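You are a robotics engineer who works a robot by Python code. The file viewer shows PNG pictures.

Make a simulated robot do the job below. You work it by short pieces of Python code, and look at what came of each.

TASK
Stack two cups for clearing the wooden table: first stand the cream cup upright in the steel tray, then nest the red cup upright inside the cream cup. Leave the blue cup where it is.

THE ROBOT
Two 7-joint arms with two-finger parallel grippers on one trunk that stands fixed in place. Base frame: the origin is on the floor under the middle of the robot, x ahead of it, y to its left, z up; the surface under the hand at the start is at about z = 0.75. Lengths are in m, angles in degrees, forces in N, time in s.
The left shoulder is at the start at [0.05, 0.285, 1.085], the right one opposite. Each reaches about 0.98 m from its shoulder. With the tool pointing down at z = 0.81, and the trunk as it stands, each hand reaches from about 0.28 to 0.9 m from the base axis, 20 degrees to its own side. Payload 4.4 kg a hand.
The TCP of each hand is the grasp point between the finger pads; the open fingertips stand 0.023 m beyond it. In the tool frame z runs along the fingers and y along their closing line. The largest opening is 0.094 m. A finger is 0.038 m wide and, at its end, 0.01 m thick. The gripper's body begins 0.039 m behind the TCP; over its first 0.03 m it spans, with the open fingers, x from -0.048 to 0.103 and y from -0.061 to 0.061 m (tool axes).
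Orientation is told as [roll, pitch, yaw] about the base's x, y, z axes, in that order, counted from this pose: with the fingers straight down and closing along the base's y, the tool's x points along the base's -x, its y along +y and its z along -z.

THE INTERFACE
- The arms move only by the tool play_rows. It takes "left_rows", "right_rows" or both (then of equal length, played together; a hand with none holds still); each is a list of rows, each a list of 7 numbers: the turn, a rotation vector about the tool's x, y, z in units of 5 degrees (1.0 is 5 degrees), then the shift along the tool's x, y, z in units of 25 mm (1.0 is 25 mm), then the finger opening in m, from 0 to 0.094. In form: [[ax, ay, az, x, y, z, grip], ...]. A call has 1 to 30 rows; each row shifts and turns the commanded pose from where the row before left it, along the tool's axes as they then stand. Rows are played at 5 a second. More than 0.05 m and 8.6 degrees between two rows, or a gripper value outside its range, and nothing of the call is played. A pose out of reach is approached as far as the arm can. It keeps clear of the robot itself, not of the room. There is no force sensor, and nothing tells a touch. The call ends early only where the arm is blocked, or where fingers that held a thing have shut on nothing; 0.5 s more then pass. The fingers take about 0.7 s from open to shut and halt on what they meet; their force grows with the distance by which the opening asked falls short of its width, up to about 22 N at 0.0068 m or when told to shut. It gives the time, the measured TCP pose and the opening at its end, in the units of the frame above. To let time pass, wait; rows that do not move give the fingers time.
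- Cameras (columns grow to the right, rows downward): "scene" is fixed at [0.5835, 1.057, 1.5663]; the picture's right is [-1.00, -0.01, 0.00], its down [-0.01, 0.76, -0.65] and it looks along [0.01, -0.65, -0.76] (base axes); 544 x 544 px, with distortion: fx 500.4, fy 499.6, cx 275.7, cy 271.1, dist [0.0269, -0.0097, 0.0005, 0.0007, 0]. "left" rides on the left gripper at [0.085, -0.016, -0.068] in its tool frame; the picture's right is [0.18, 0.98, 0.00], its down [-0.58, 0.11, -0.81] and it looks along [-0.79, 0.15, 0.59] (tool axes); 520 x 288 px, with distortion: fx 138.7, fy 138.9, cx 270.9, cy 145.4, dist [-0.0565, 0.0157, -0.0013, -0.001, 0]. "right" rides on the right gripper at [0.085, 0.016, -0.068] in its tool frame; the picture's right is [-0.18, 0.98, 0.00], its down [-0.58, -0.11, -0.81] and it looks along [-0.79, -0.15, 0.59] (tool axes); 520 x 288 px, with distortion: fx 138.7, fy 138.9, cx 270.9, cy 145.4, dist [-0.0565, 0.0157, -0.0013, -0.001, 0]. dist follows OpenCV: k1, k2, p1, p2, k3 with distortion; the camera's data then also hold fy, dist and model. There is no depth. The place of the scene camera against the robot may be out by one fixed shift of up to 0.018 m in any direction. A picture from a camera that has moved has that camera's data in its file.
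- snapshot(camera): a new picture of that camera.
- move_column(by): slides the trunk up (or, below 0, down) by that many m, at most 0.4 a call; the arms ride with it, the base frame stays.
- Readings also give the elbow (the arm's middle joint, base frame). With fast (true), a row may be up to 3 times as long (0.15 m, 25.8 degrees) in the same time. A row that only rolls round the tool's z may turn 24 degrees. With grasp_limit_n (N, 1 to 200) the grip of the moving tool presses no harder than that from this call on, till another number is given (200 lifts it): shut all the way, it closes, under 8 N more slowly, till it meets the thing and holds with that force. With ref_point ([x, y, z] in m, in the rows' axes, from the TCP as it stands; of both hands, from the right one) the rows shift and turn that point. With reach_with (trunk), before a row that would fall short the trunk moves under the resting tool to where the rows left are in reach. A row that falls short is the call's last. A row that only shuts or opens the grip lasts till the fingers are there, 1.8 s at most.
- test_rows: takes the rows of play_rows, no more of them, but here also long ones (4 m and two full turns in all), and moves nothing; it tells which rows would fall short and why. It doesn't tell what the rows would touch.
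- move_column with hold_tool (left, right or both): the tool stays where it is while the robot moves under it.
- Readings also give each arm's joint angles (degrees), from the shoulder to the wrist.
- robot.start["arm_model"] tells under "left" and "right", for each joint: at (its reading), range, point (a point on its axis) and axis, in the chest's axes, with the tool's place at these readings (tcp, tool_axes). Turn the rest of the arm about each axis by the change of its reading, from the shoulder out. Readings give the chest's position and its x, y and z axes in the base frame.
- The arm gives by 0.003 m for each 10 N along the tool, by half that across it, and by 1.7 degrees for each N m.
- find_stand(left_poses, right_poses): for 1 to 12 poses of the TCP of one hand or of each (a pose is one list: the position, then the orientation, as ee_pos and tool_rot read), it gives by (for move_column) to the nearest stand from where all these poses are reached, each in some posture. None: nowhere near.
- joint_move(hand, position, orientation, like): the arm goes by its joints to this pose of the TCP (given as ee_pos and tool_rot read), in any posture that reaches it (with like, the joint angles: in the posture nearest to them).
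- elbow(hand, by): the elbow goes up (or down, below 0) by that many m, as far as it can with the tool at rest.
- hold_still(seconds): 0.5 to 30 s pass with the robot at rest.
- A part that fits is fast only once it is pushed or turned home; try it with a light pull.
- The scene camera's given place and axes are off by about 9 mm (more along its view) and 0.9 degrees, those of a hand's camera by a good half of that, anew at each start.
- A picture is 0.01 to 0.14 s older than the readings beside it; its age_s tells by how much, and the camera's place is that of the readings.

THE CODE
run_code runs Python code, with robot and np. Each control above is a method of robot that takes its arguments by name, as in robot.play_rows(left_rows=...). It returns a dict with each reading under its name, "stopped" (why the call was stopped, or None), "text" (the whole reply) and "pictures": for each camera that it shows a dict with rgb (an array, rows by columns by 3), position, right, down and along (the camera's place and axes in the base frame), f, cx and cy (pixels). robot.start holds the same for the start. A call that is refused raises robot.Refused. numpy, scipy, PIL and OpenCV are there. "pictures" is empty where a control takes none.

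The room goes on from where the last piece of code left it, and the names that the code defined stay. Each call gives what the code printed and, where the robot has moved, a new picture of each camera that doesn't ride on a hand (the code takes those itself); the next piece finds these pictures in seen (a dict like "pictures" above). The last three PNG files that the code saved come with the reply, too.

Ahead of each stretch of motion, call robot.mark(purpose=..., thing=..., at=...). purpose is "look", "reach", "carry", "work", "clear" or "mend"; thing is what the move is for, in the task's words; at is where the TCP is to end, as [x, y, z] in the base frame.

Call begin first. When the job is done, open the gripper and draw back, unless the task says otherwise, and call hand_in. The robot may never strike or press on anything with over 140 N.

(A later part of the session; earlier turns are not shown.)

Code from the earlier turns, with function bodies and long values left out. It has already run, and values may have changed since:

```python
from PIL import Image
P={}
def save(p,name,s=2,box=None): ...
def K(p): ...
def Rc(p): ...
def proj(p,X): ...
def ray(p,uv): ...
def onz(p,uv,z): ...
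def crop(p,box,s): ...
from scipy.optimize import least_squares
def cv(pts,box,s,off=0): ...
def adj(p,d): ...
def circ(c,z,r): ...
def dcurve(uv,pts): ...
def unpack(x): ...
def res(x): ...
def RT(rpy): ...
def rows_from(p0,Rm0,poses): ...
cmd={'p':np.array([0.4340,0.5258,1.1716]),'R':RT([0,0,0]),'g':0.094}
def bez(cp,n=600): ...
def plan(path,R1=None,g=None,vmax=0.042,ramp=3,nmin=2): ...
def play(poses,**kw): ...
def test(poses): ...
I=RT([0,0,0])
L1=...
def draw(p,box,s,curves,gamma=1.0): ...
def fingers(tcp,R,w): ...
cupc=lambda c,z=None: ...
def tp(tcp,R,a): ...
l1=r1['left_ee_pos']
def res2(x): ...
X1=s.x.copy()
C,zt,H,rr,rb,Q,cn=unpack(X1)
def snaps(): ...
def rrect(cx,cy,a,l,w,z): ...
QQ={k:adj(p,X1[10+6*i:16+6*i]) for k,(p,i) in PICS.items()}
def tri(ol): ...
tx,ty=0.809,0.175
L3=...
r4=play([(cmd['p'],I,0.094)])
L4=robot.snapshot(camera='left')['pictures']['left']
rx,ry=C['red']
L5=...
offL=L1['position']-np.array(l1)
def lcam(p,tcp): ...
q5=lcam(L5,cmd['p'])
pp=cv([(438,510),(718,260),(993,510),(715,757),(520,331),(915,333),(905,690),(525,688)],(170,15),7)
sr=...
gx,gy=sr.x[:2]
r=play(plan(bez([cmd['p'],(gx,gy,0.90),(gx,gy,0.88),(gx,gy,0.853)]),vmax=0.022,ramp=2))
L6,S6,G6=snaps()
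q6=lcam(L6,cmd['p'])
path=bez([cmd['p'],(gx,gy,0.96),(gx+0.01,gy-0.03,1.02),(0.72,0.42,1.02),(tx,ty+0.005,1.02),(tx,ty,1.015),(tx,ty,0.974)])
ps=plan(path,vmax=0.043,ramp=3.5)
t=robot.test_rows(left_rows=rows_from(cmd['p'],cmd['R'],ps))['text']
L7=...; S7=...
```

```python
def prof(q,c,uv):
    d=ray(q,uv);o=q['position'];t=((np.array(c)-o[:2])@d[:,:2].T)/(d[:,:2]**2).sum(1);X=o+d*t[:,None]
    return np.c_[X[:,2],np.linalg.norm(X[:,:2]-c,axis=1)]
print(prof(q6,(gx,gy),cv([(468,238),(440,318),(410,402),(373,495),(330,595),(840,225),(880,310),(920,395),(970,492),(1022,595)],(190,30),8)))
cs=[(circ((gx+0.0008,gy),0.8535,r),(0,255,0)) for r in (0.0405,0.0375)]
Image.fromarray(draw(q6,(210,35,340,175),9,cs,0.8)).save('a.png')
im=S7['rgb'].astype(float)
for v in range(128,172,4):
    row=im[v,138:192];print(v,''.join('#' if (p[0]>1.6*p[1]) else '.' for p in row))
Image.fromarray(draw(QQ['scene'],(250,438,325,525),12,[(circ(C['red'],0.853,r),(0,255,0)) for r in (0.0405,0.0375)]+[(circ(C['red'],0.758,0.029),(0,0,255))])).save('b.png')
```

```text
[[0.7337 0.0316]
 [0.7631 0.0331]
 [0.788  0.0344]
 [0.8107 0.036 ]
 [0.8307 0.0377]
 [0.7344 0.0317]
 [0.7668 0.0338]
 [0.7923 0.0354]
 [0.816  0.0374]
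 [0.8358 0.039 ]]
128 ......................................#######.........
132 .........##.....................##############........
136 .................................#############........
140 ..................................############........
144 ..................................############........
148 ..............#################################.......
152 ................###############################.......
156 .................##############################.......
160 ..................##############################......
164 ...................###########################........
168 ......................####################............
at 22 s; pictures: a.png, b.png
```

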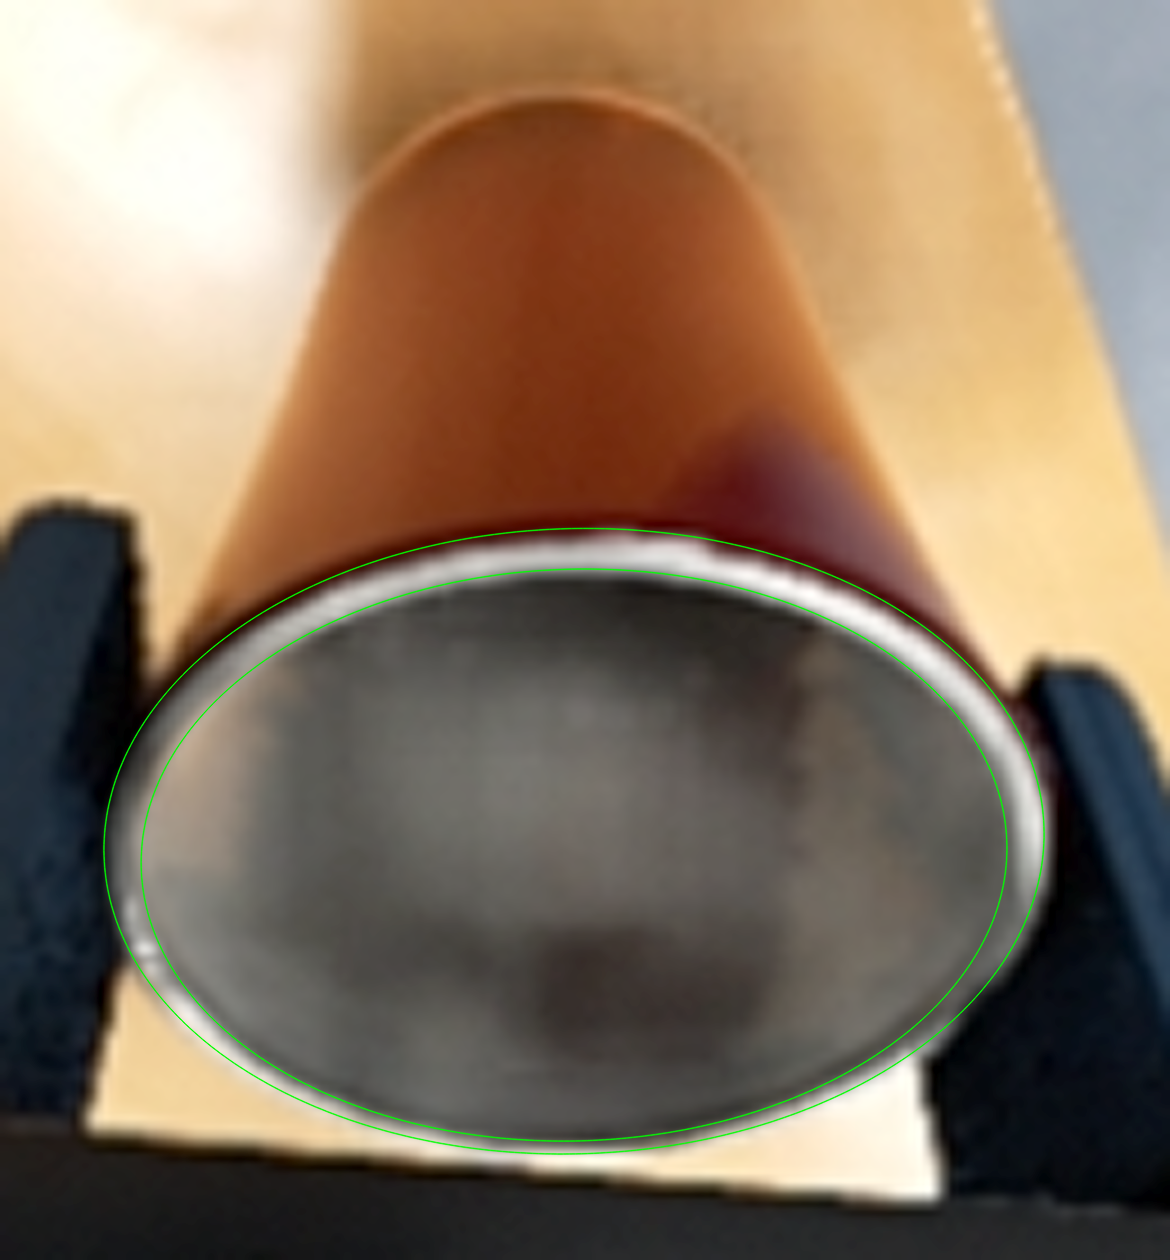

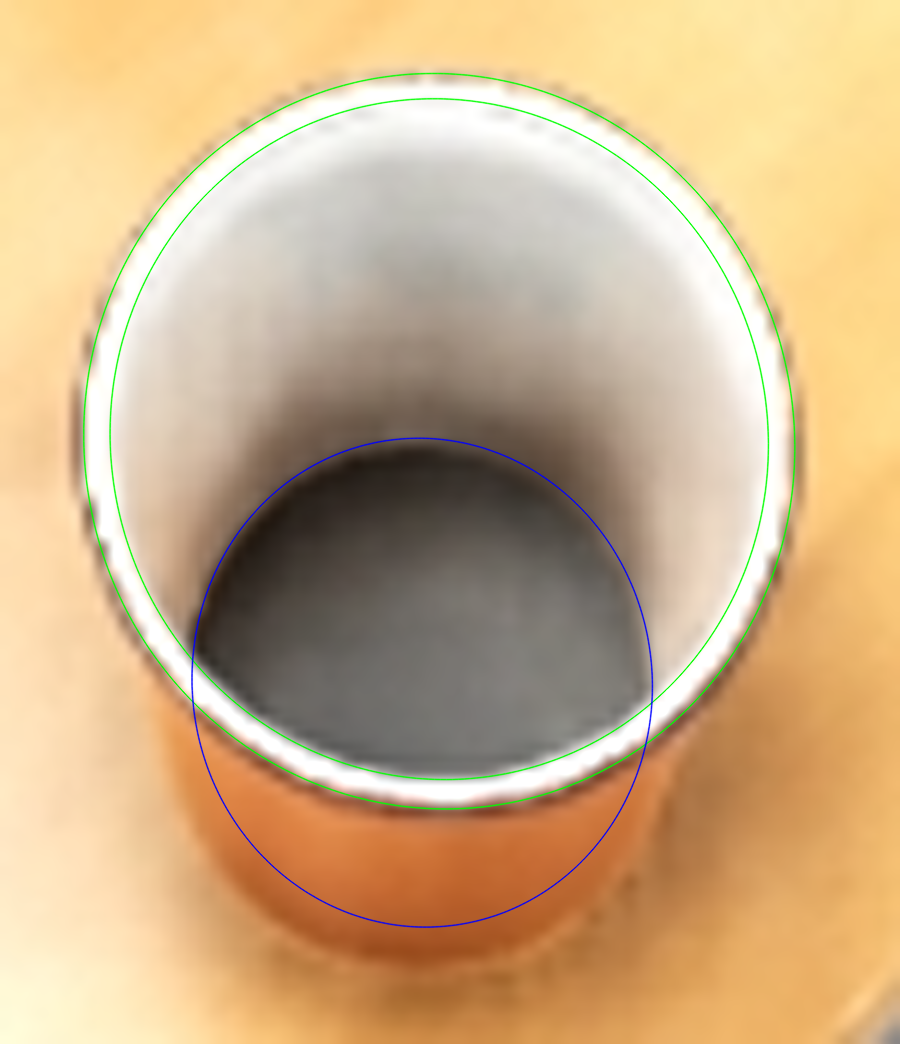

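```python
nx,ny=tx-0.0007,ty-0.0002
robot.mark(purpose='carry',thing='red cup',at=[nx,ny,0.903])
def playq(poses,**kw):
    r=robot.play_rows(left_rows=rows_from(cmd['p'],cmd['R'],poses),**kw)
    cmd['p'],cmd['R'],cmd['g']=np.array(poses[-1][0]),poses[-1][1],poses[-1][2]
    print(cmd['p'],np.array(r['left_ee_pos'])-cmd['p'],r['left_tool_rot'],r['left_width'],r['chest axes'][0],r['chest position'],r['stopped']);return r
def rimrow(p):
    g=p['rgb'][85:115,268:282,1].astype(float).mean(1);d=np.diff(g);i=np.argmin(d);w=np.clip(-d[max(i-2,0):i+3],0,None)
    return 85+(w*np.arange(max(i-2,0),max(i-2,0)+len(w))).sum()/w.sum()
v0=rimrow(L7)
r=playq(plan(bez([cmd['p'],(nx,ny,0.96),(nx,ny,0.94),(nx,ny,0.910)]),vmax=0.014,ramp=2.5))
for k in range(6):
    L8=robot.snapshot(camera='left')['pictures']['left'];sl=rimrow(L8)-v0;print('slip px',sl)
    if r['stopped'] or r['left_ee_pos'][2]-cmd['p'][2]>0.0018 or abs(sl)>1.2 or r['chest axes'][0][2]>=0.0004: break
    r=playq([(cmd['p']-[0,0,0.005],I,0.0)])
L8,S8,G8=snaps()
Image.fromarray(np.hstack([crop(L7,(190,15,360,185),5),crop(L8,(190,15,360,185),5)])).save('a.png')
cc=cupc((tx,ty),zt+0.003)+cupc((tx,ty),zt+cmd['p'][2]-0.853)[:1]
Image.fromarray(np.hstack([draw(adj(S8,X1[10:16]),(125,95,225,225),8,cc),draw(adj(G8,X1[22:28]),(260,65,360,195),8,cc)])).save('b.png')
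```

```text
[0.8083 0.1748 0.91  ] [ 0.001   0.0007 -0.0009] [0.0, 0.0, 0.1] 0.0803 [1.0, 0.0, -0.0003] [-0.0001, 0.0005, 1.0848] None
slip px 0.10994526244972747
[0.8083 0.1748 0.905 ] [ 0.0014 -0.001   0.0001] [0.0, -0.1, 0.1] 0.0803 [1.0, 0.0, -0.0001] [-0.0004, 0.0005, 1.0848] None
slip px 0.11442162663881561
[0.8083 0.1748 0.9   ] [ 0.0013 -0.001   0.005 ] [0.0, -0.2, 0.1] 0.0803 [1.0, 0.0, 0.0011] [-0.0006, 0.001, 1.0858] None
slip px 0.13300528003144052
at 25 s; pictures: scene, a.png, b.png
```

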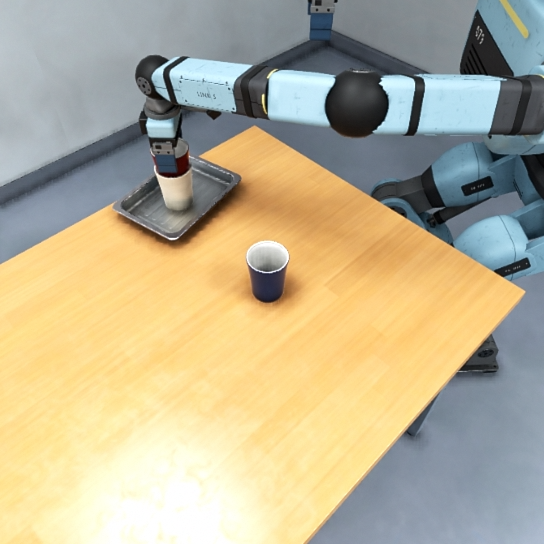

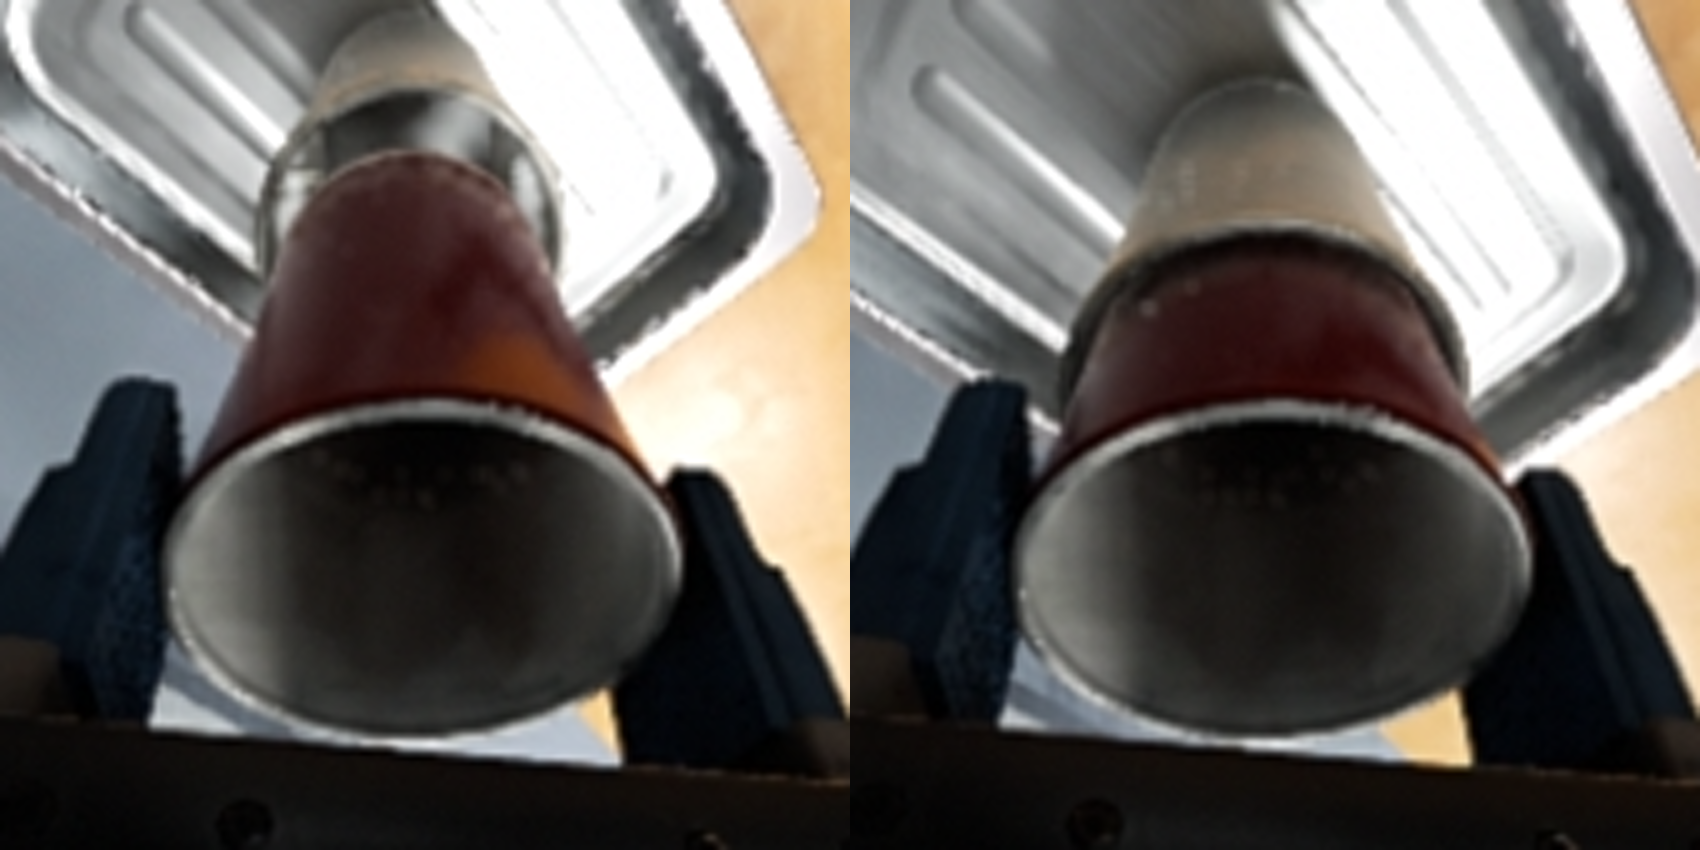

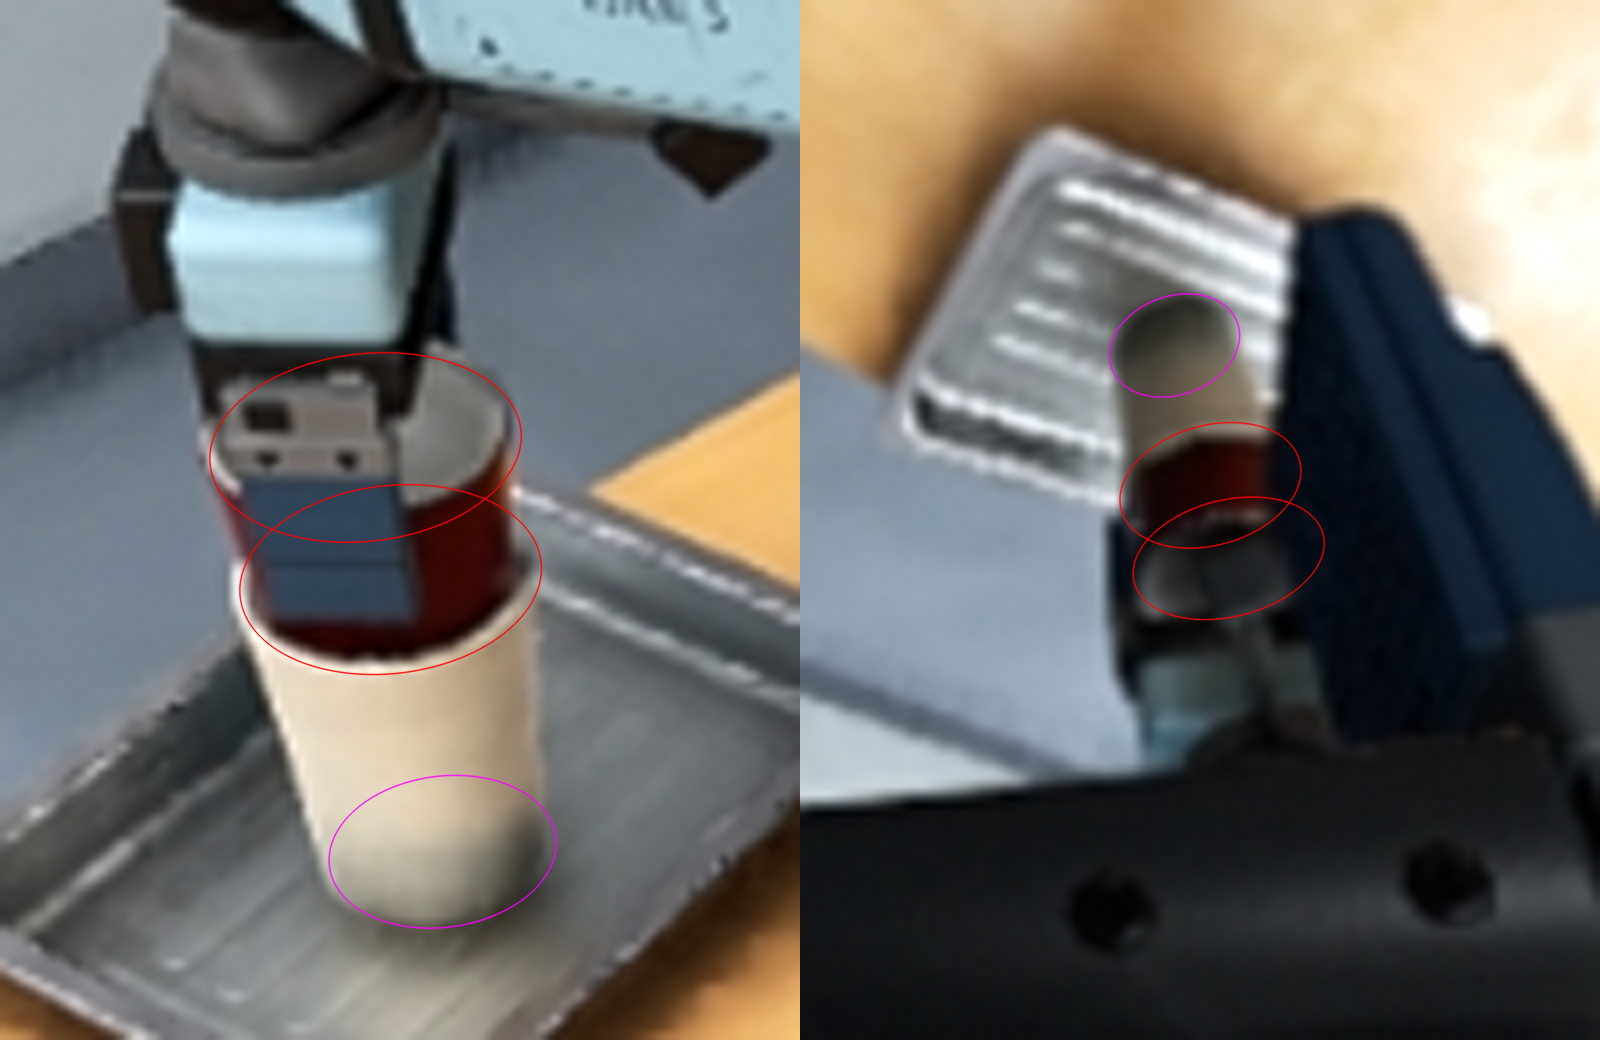

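```python
end=(0.70,0.33,1.05)
robot.mark(purpose='clear',thing='red cup',at=list(end))
r=playq([(cmd['p']+[0.0005,0,0.004],I,0.094),(cmd['p']+[0.0005,0,0.004],I,0.094)])
if r['left_width']>0.091:
    x,y,_=cmd['p']
    ps=plan(bez([cmd['p'],(x,y,0.98),(x,y,1.02),end]),vmax=0.042,ramp=3)
    t=robot.test_rows(left_rows=rows_from(cmd['p'],cmd['R'],ps))['text'];print(t)
    if 'every row' in t: r=playq(ps)
L9,S9,G9=snaps()
Image.fromarray(np.hstack([crop(P['scene'],(100,110,310,320),4),crop(S9,(100,110,310,320),4)])).save('a.png')
save(L9,'b.png',3);save(G9,'c.png',6,(250,50,400,190))
```

```text
[0.8088 0.1748 0.904 ] [-0.0003 -0.0009  0.0001] [0.0, -0.2, 0.0] 0.0939 [1.0, 0.0, 0.0003] [-0.0004, -0.0012, 1.0862] None
every row is in reach
[0.7  0.33 1.05] [ 0.0003 -0.001   0.0006] [-0.2, -0.1, 0.1] 0.0939 [1.0, 0.0001, 0.0] [-0.0002, -0.001, 1.0863] None
at 28 s; pictures: scene, a.png, b.png, c.png
```

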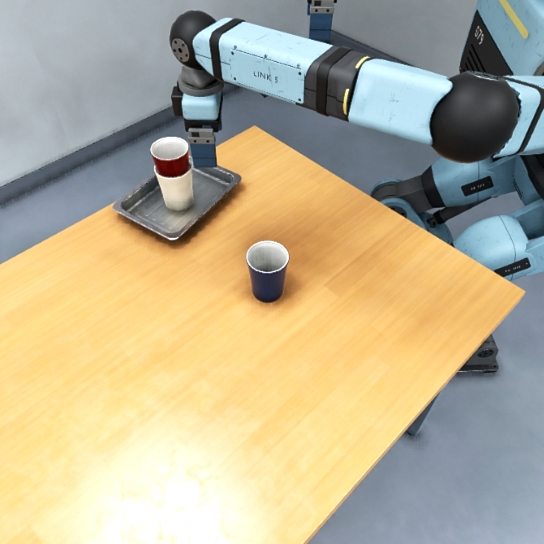

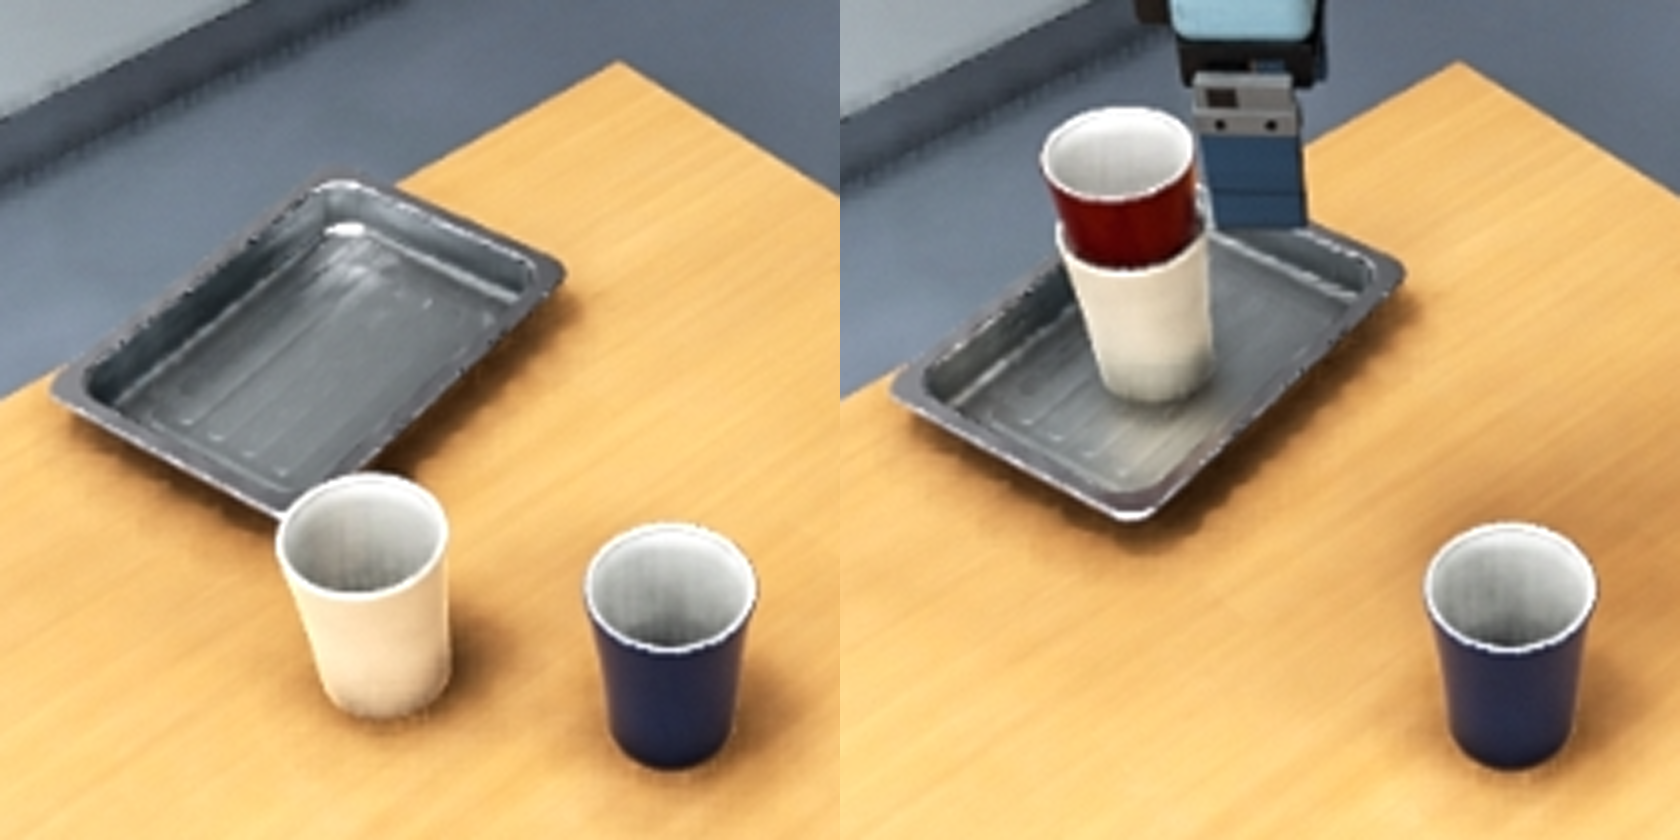

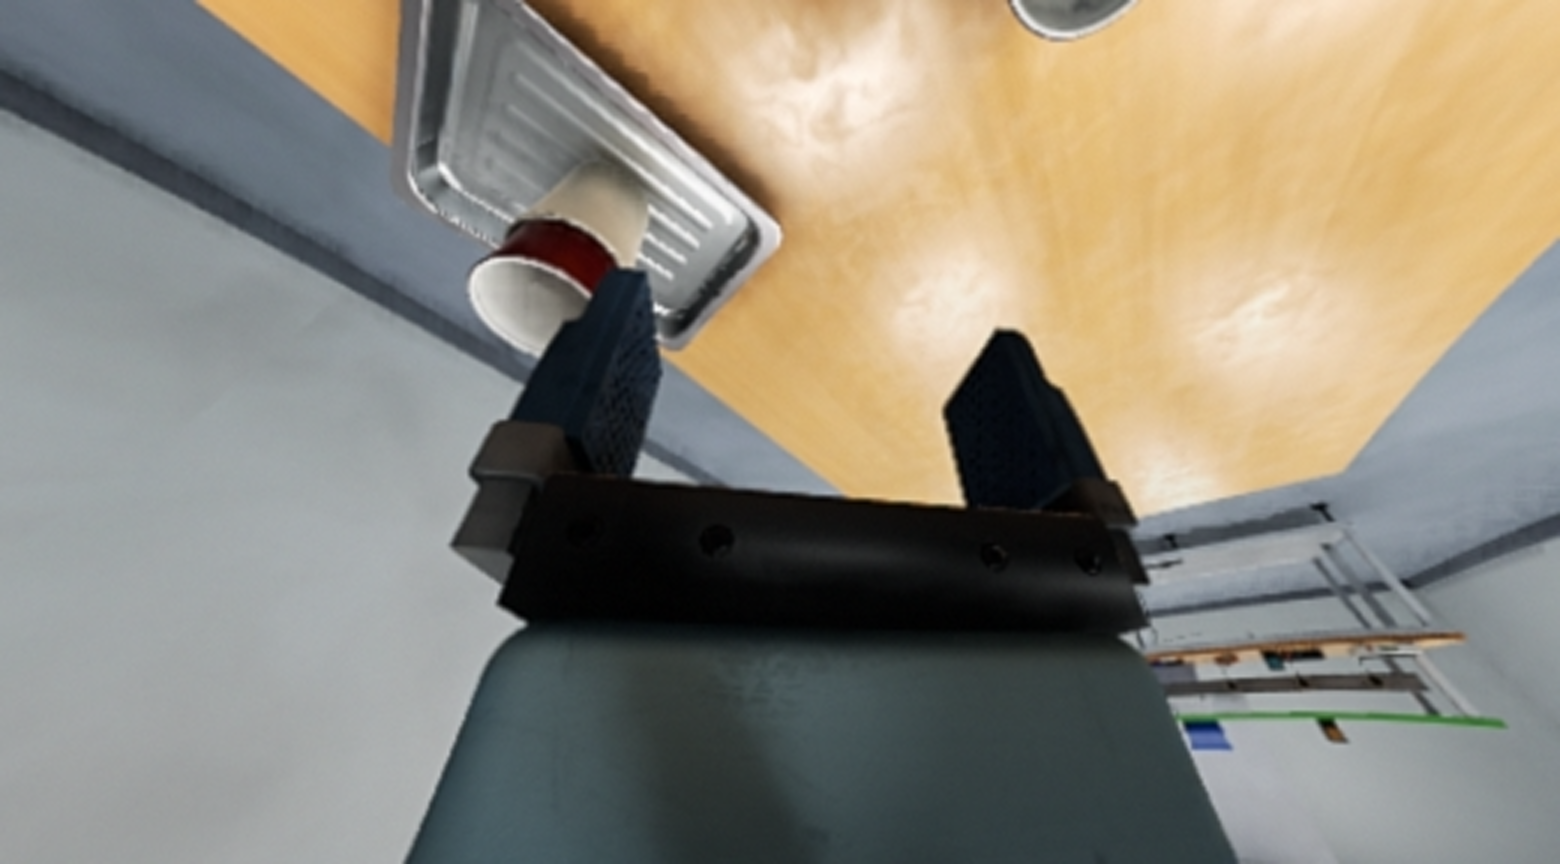

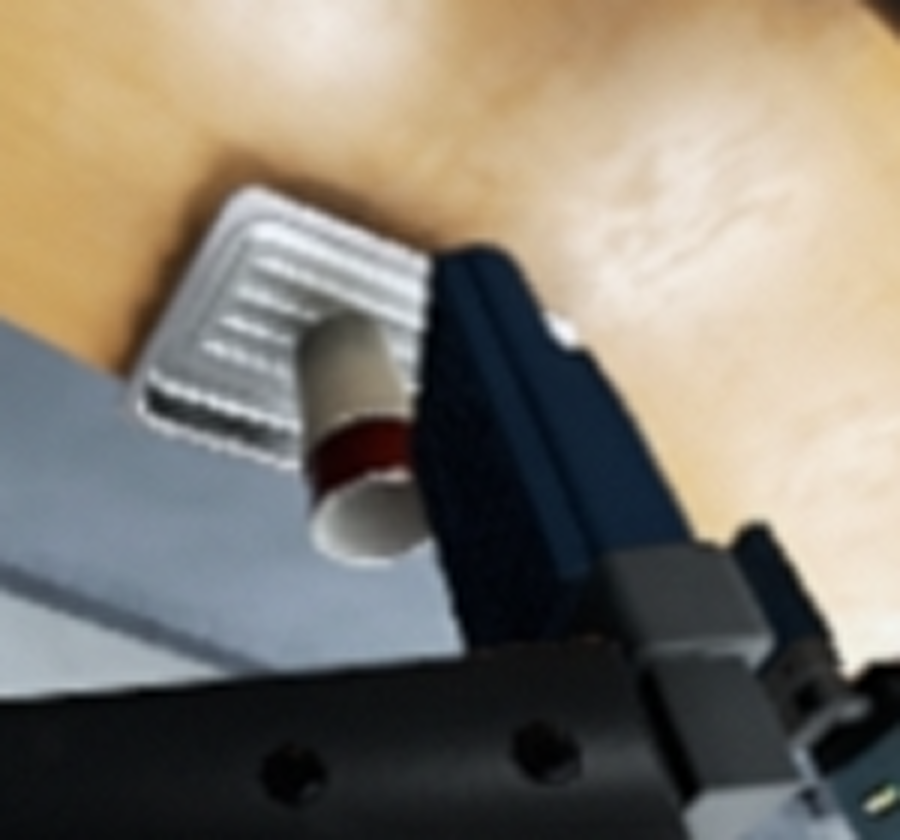

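Request:
hand_in()

```text
Handed in.
```

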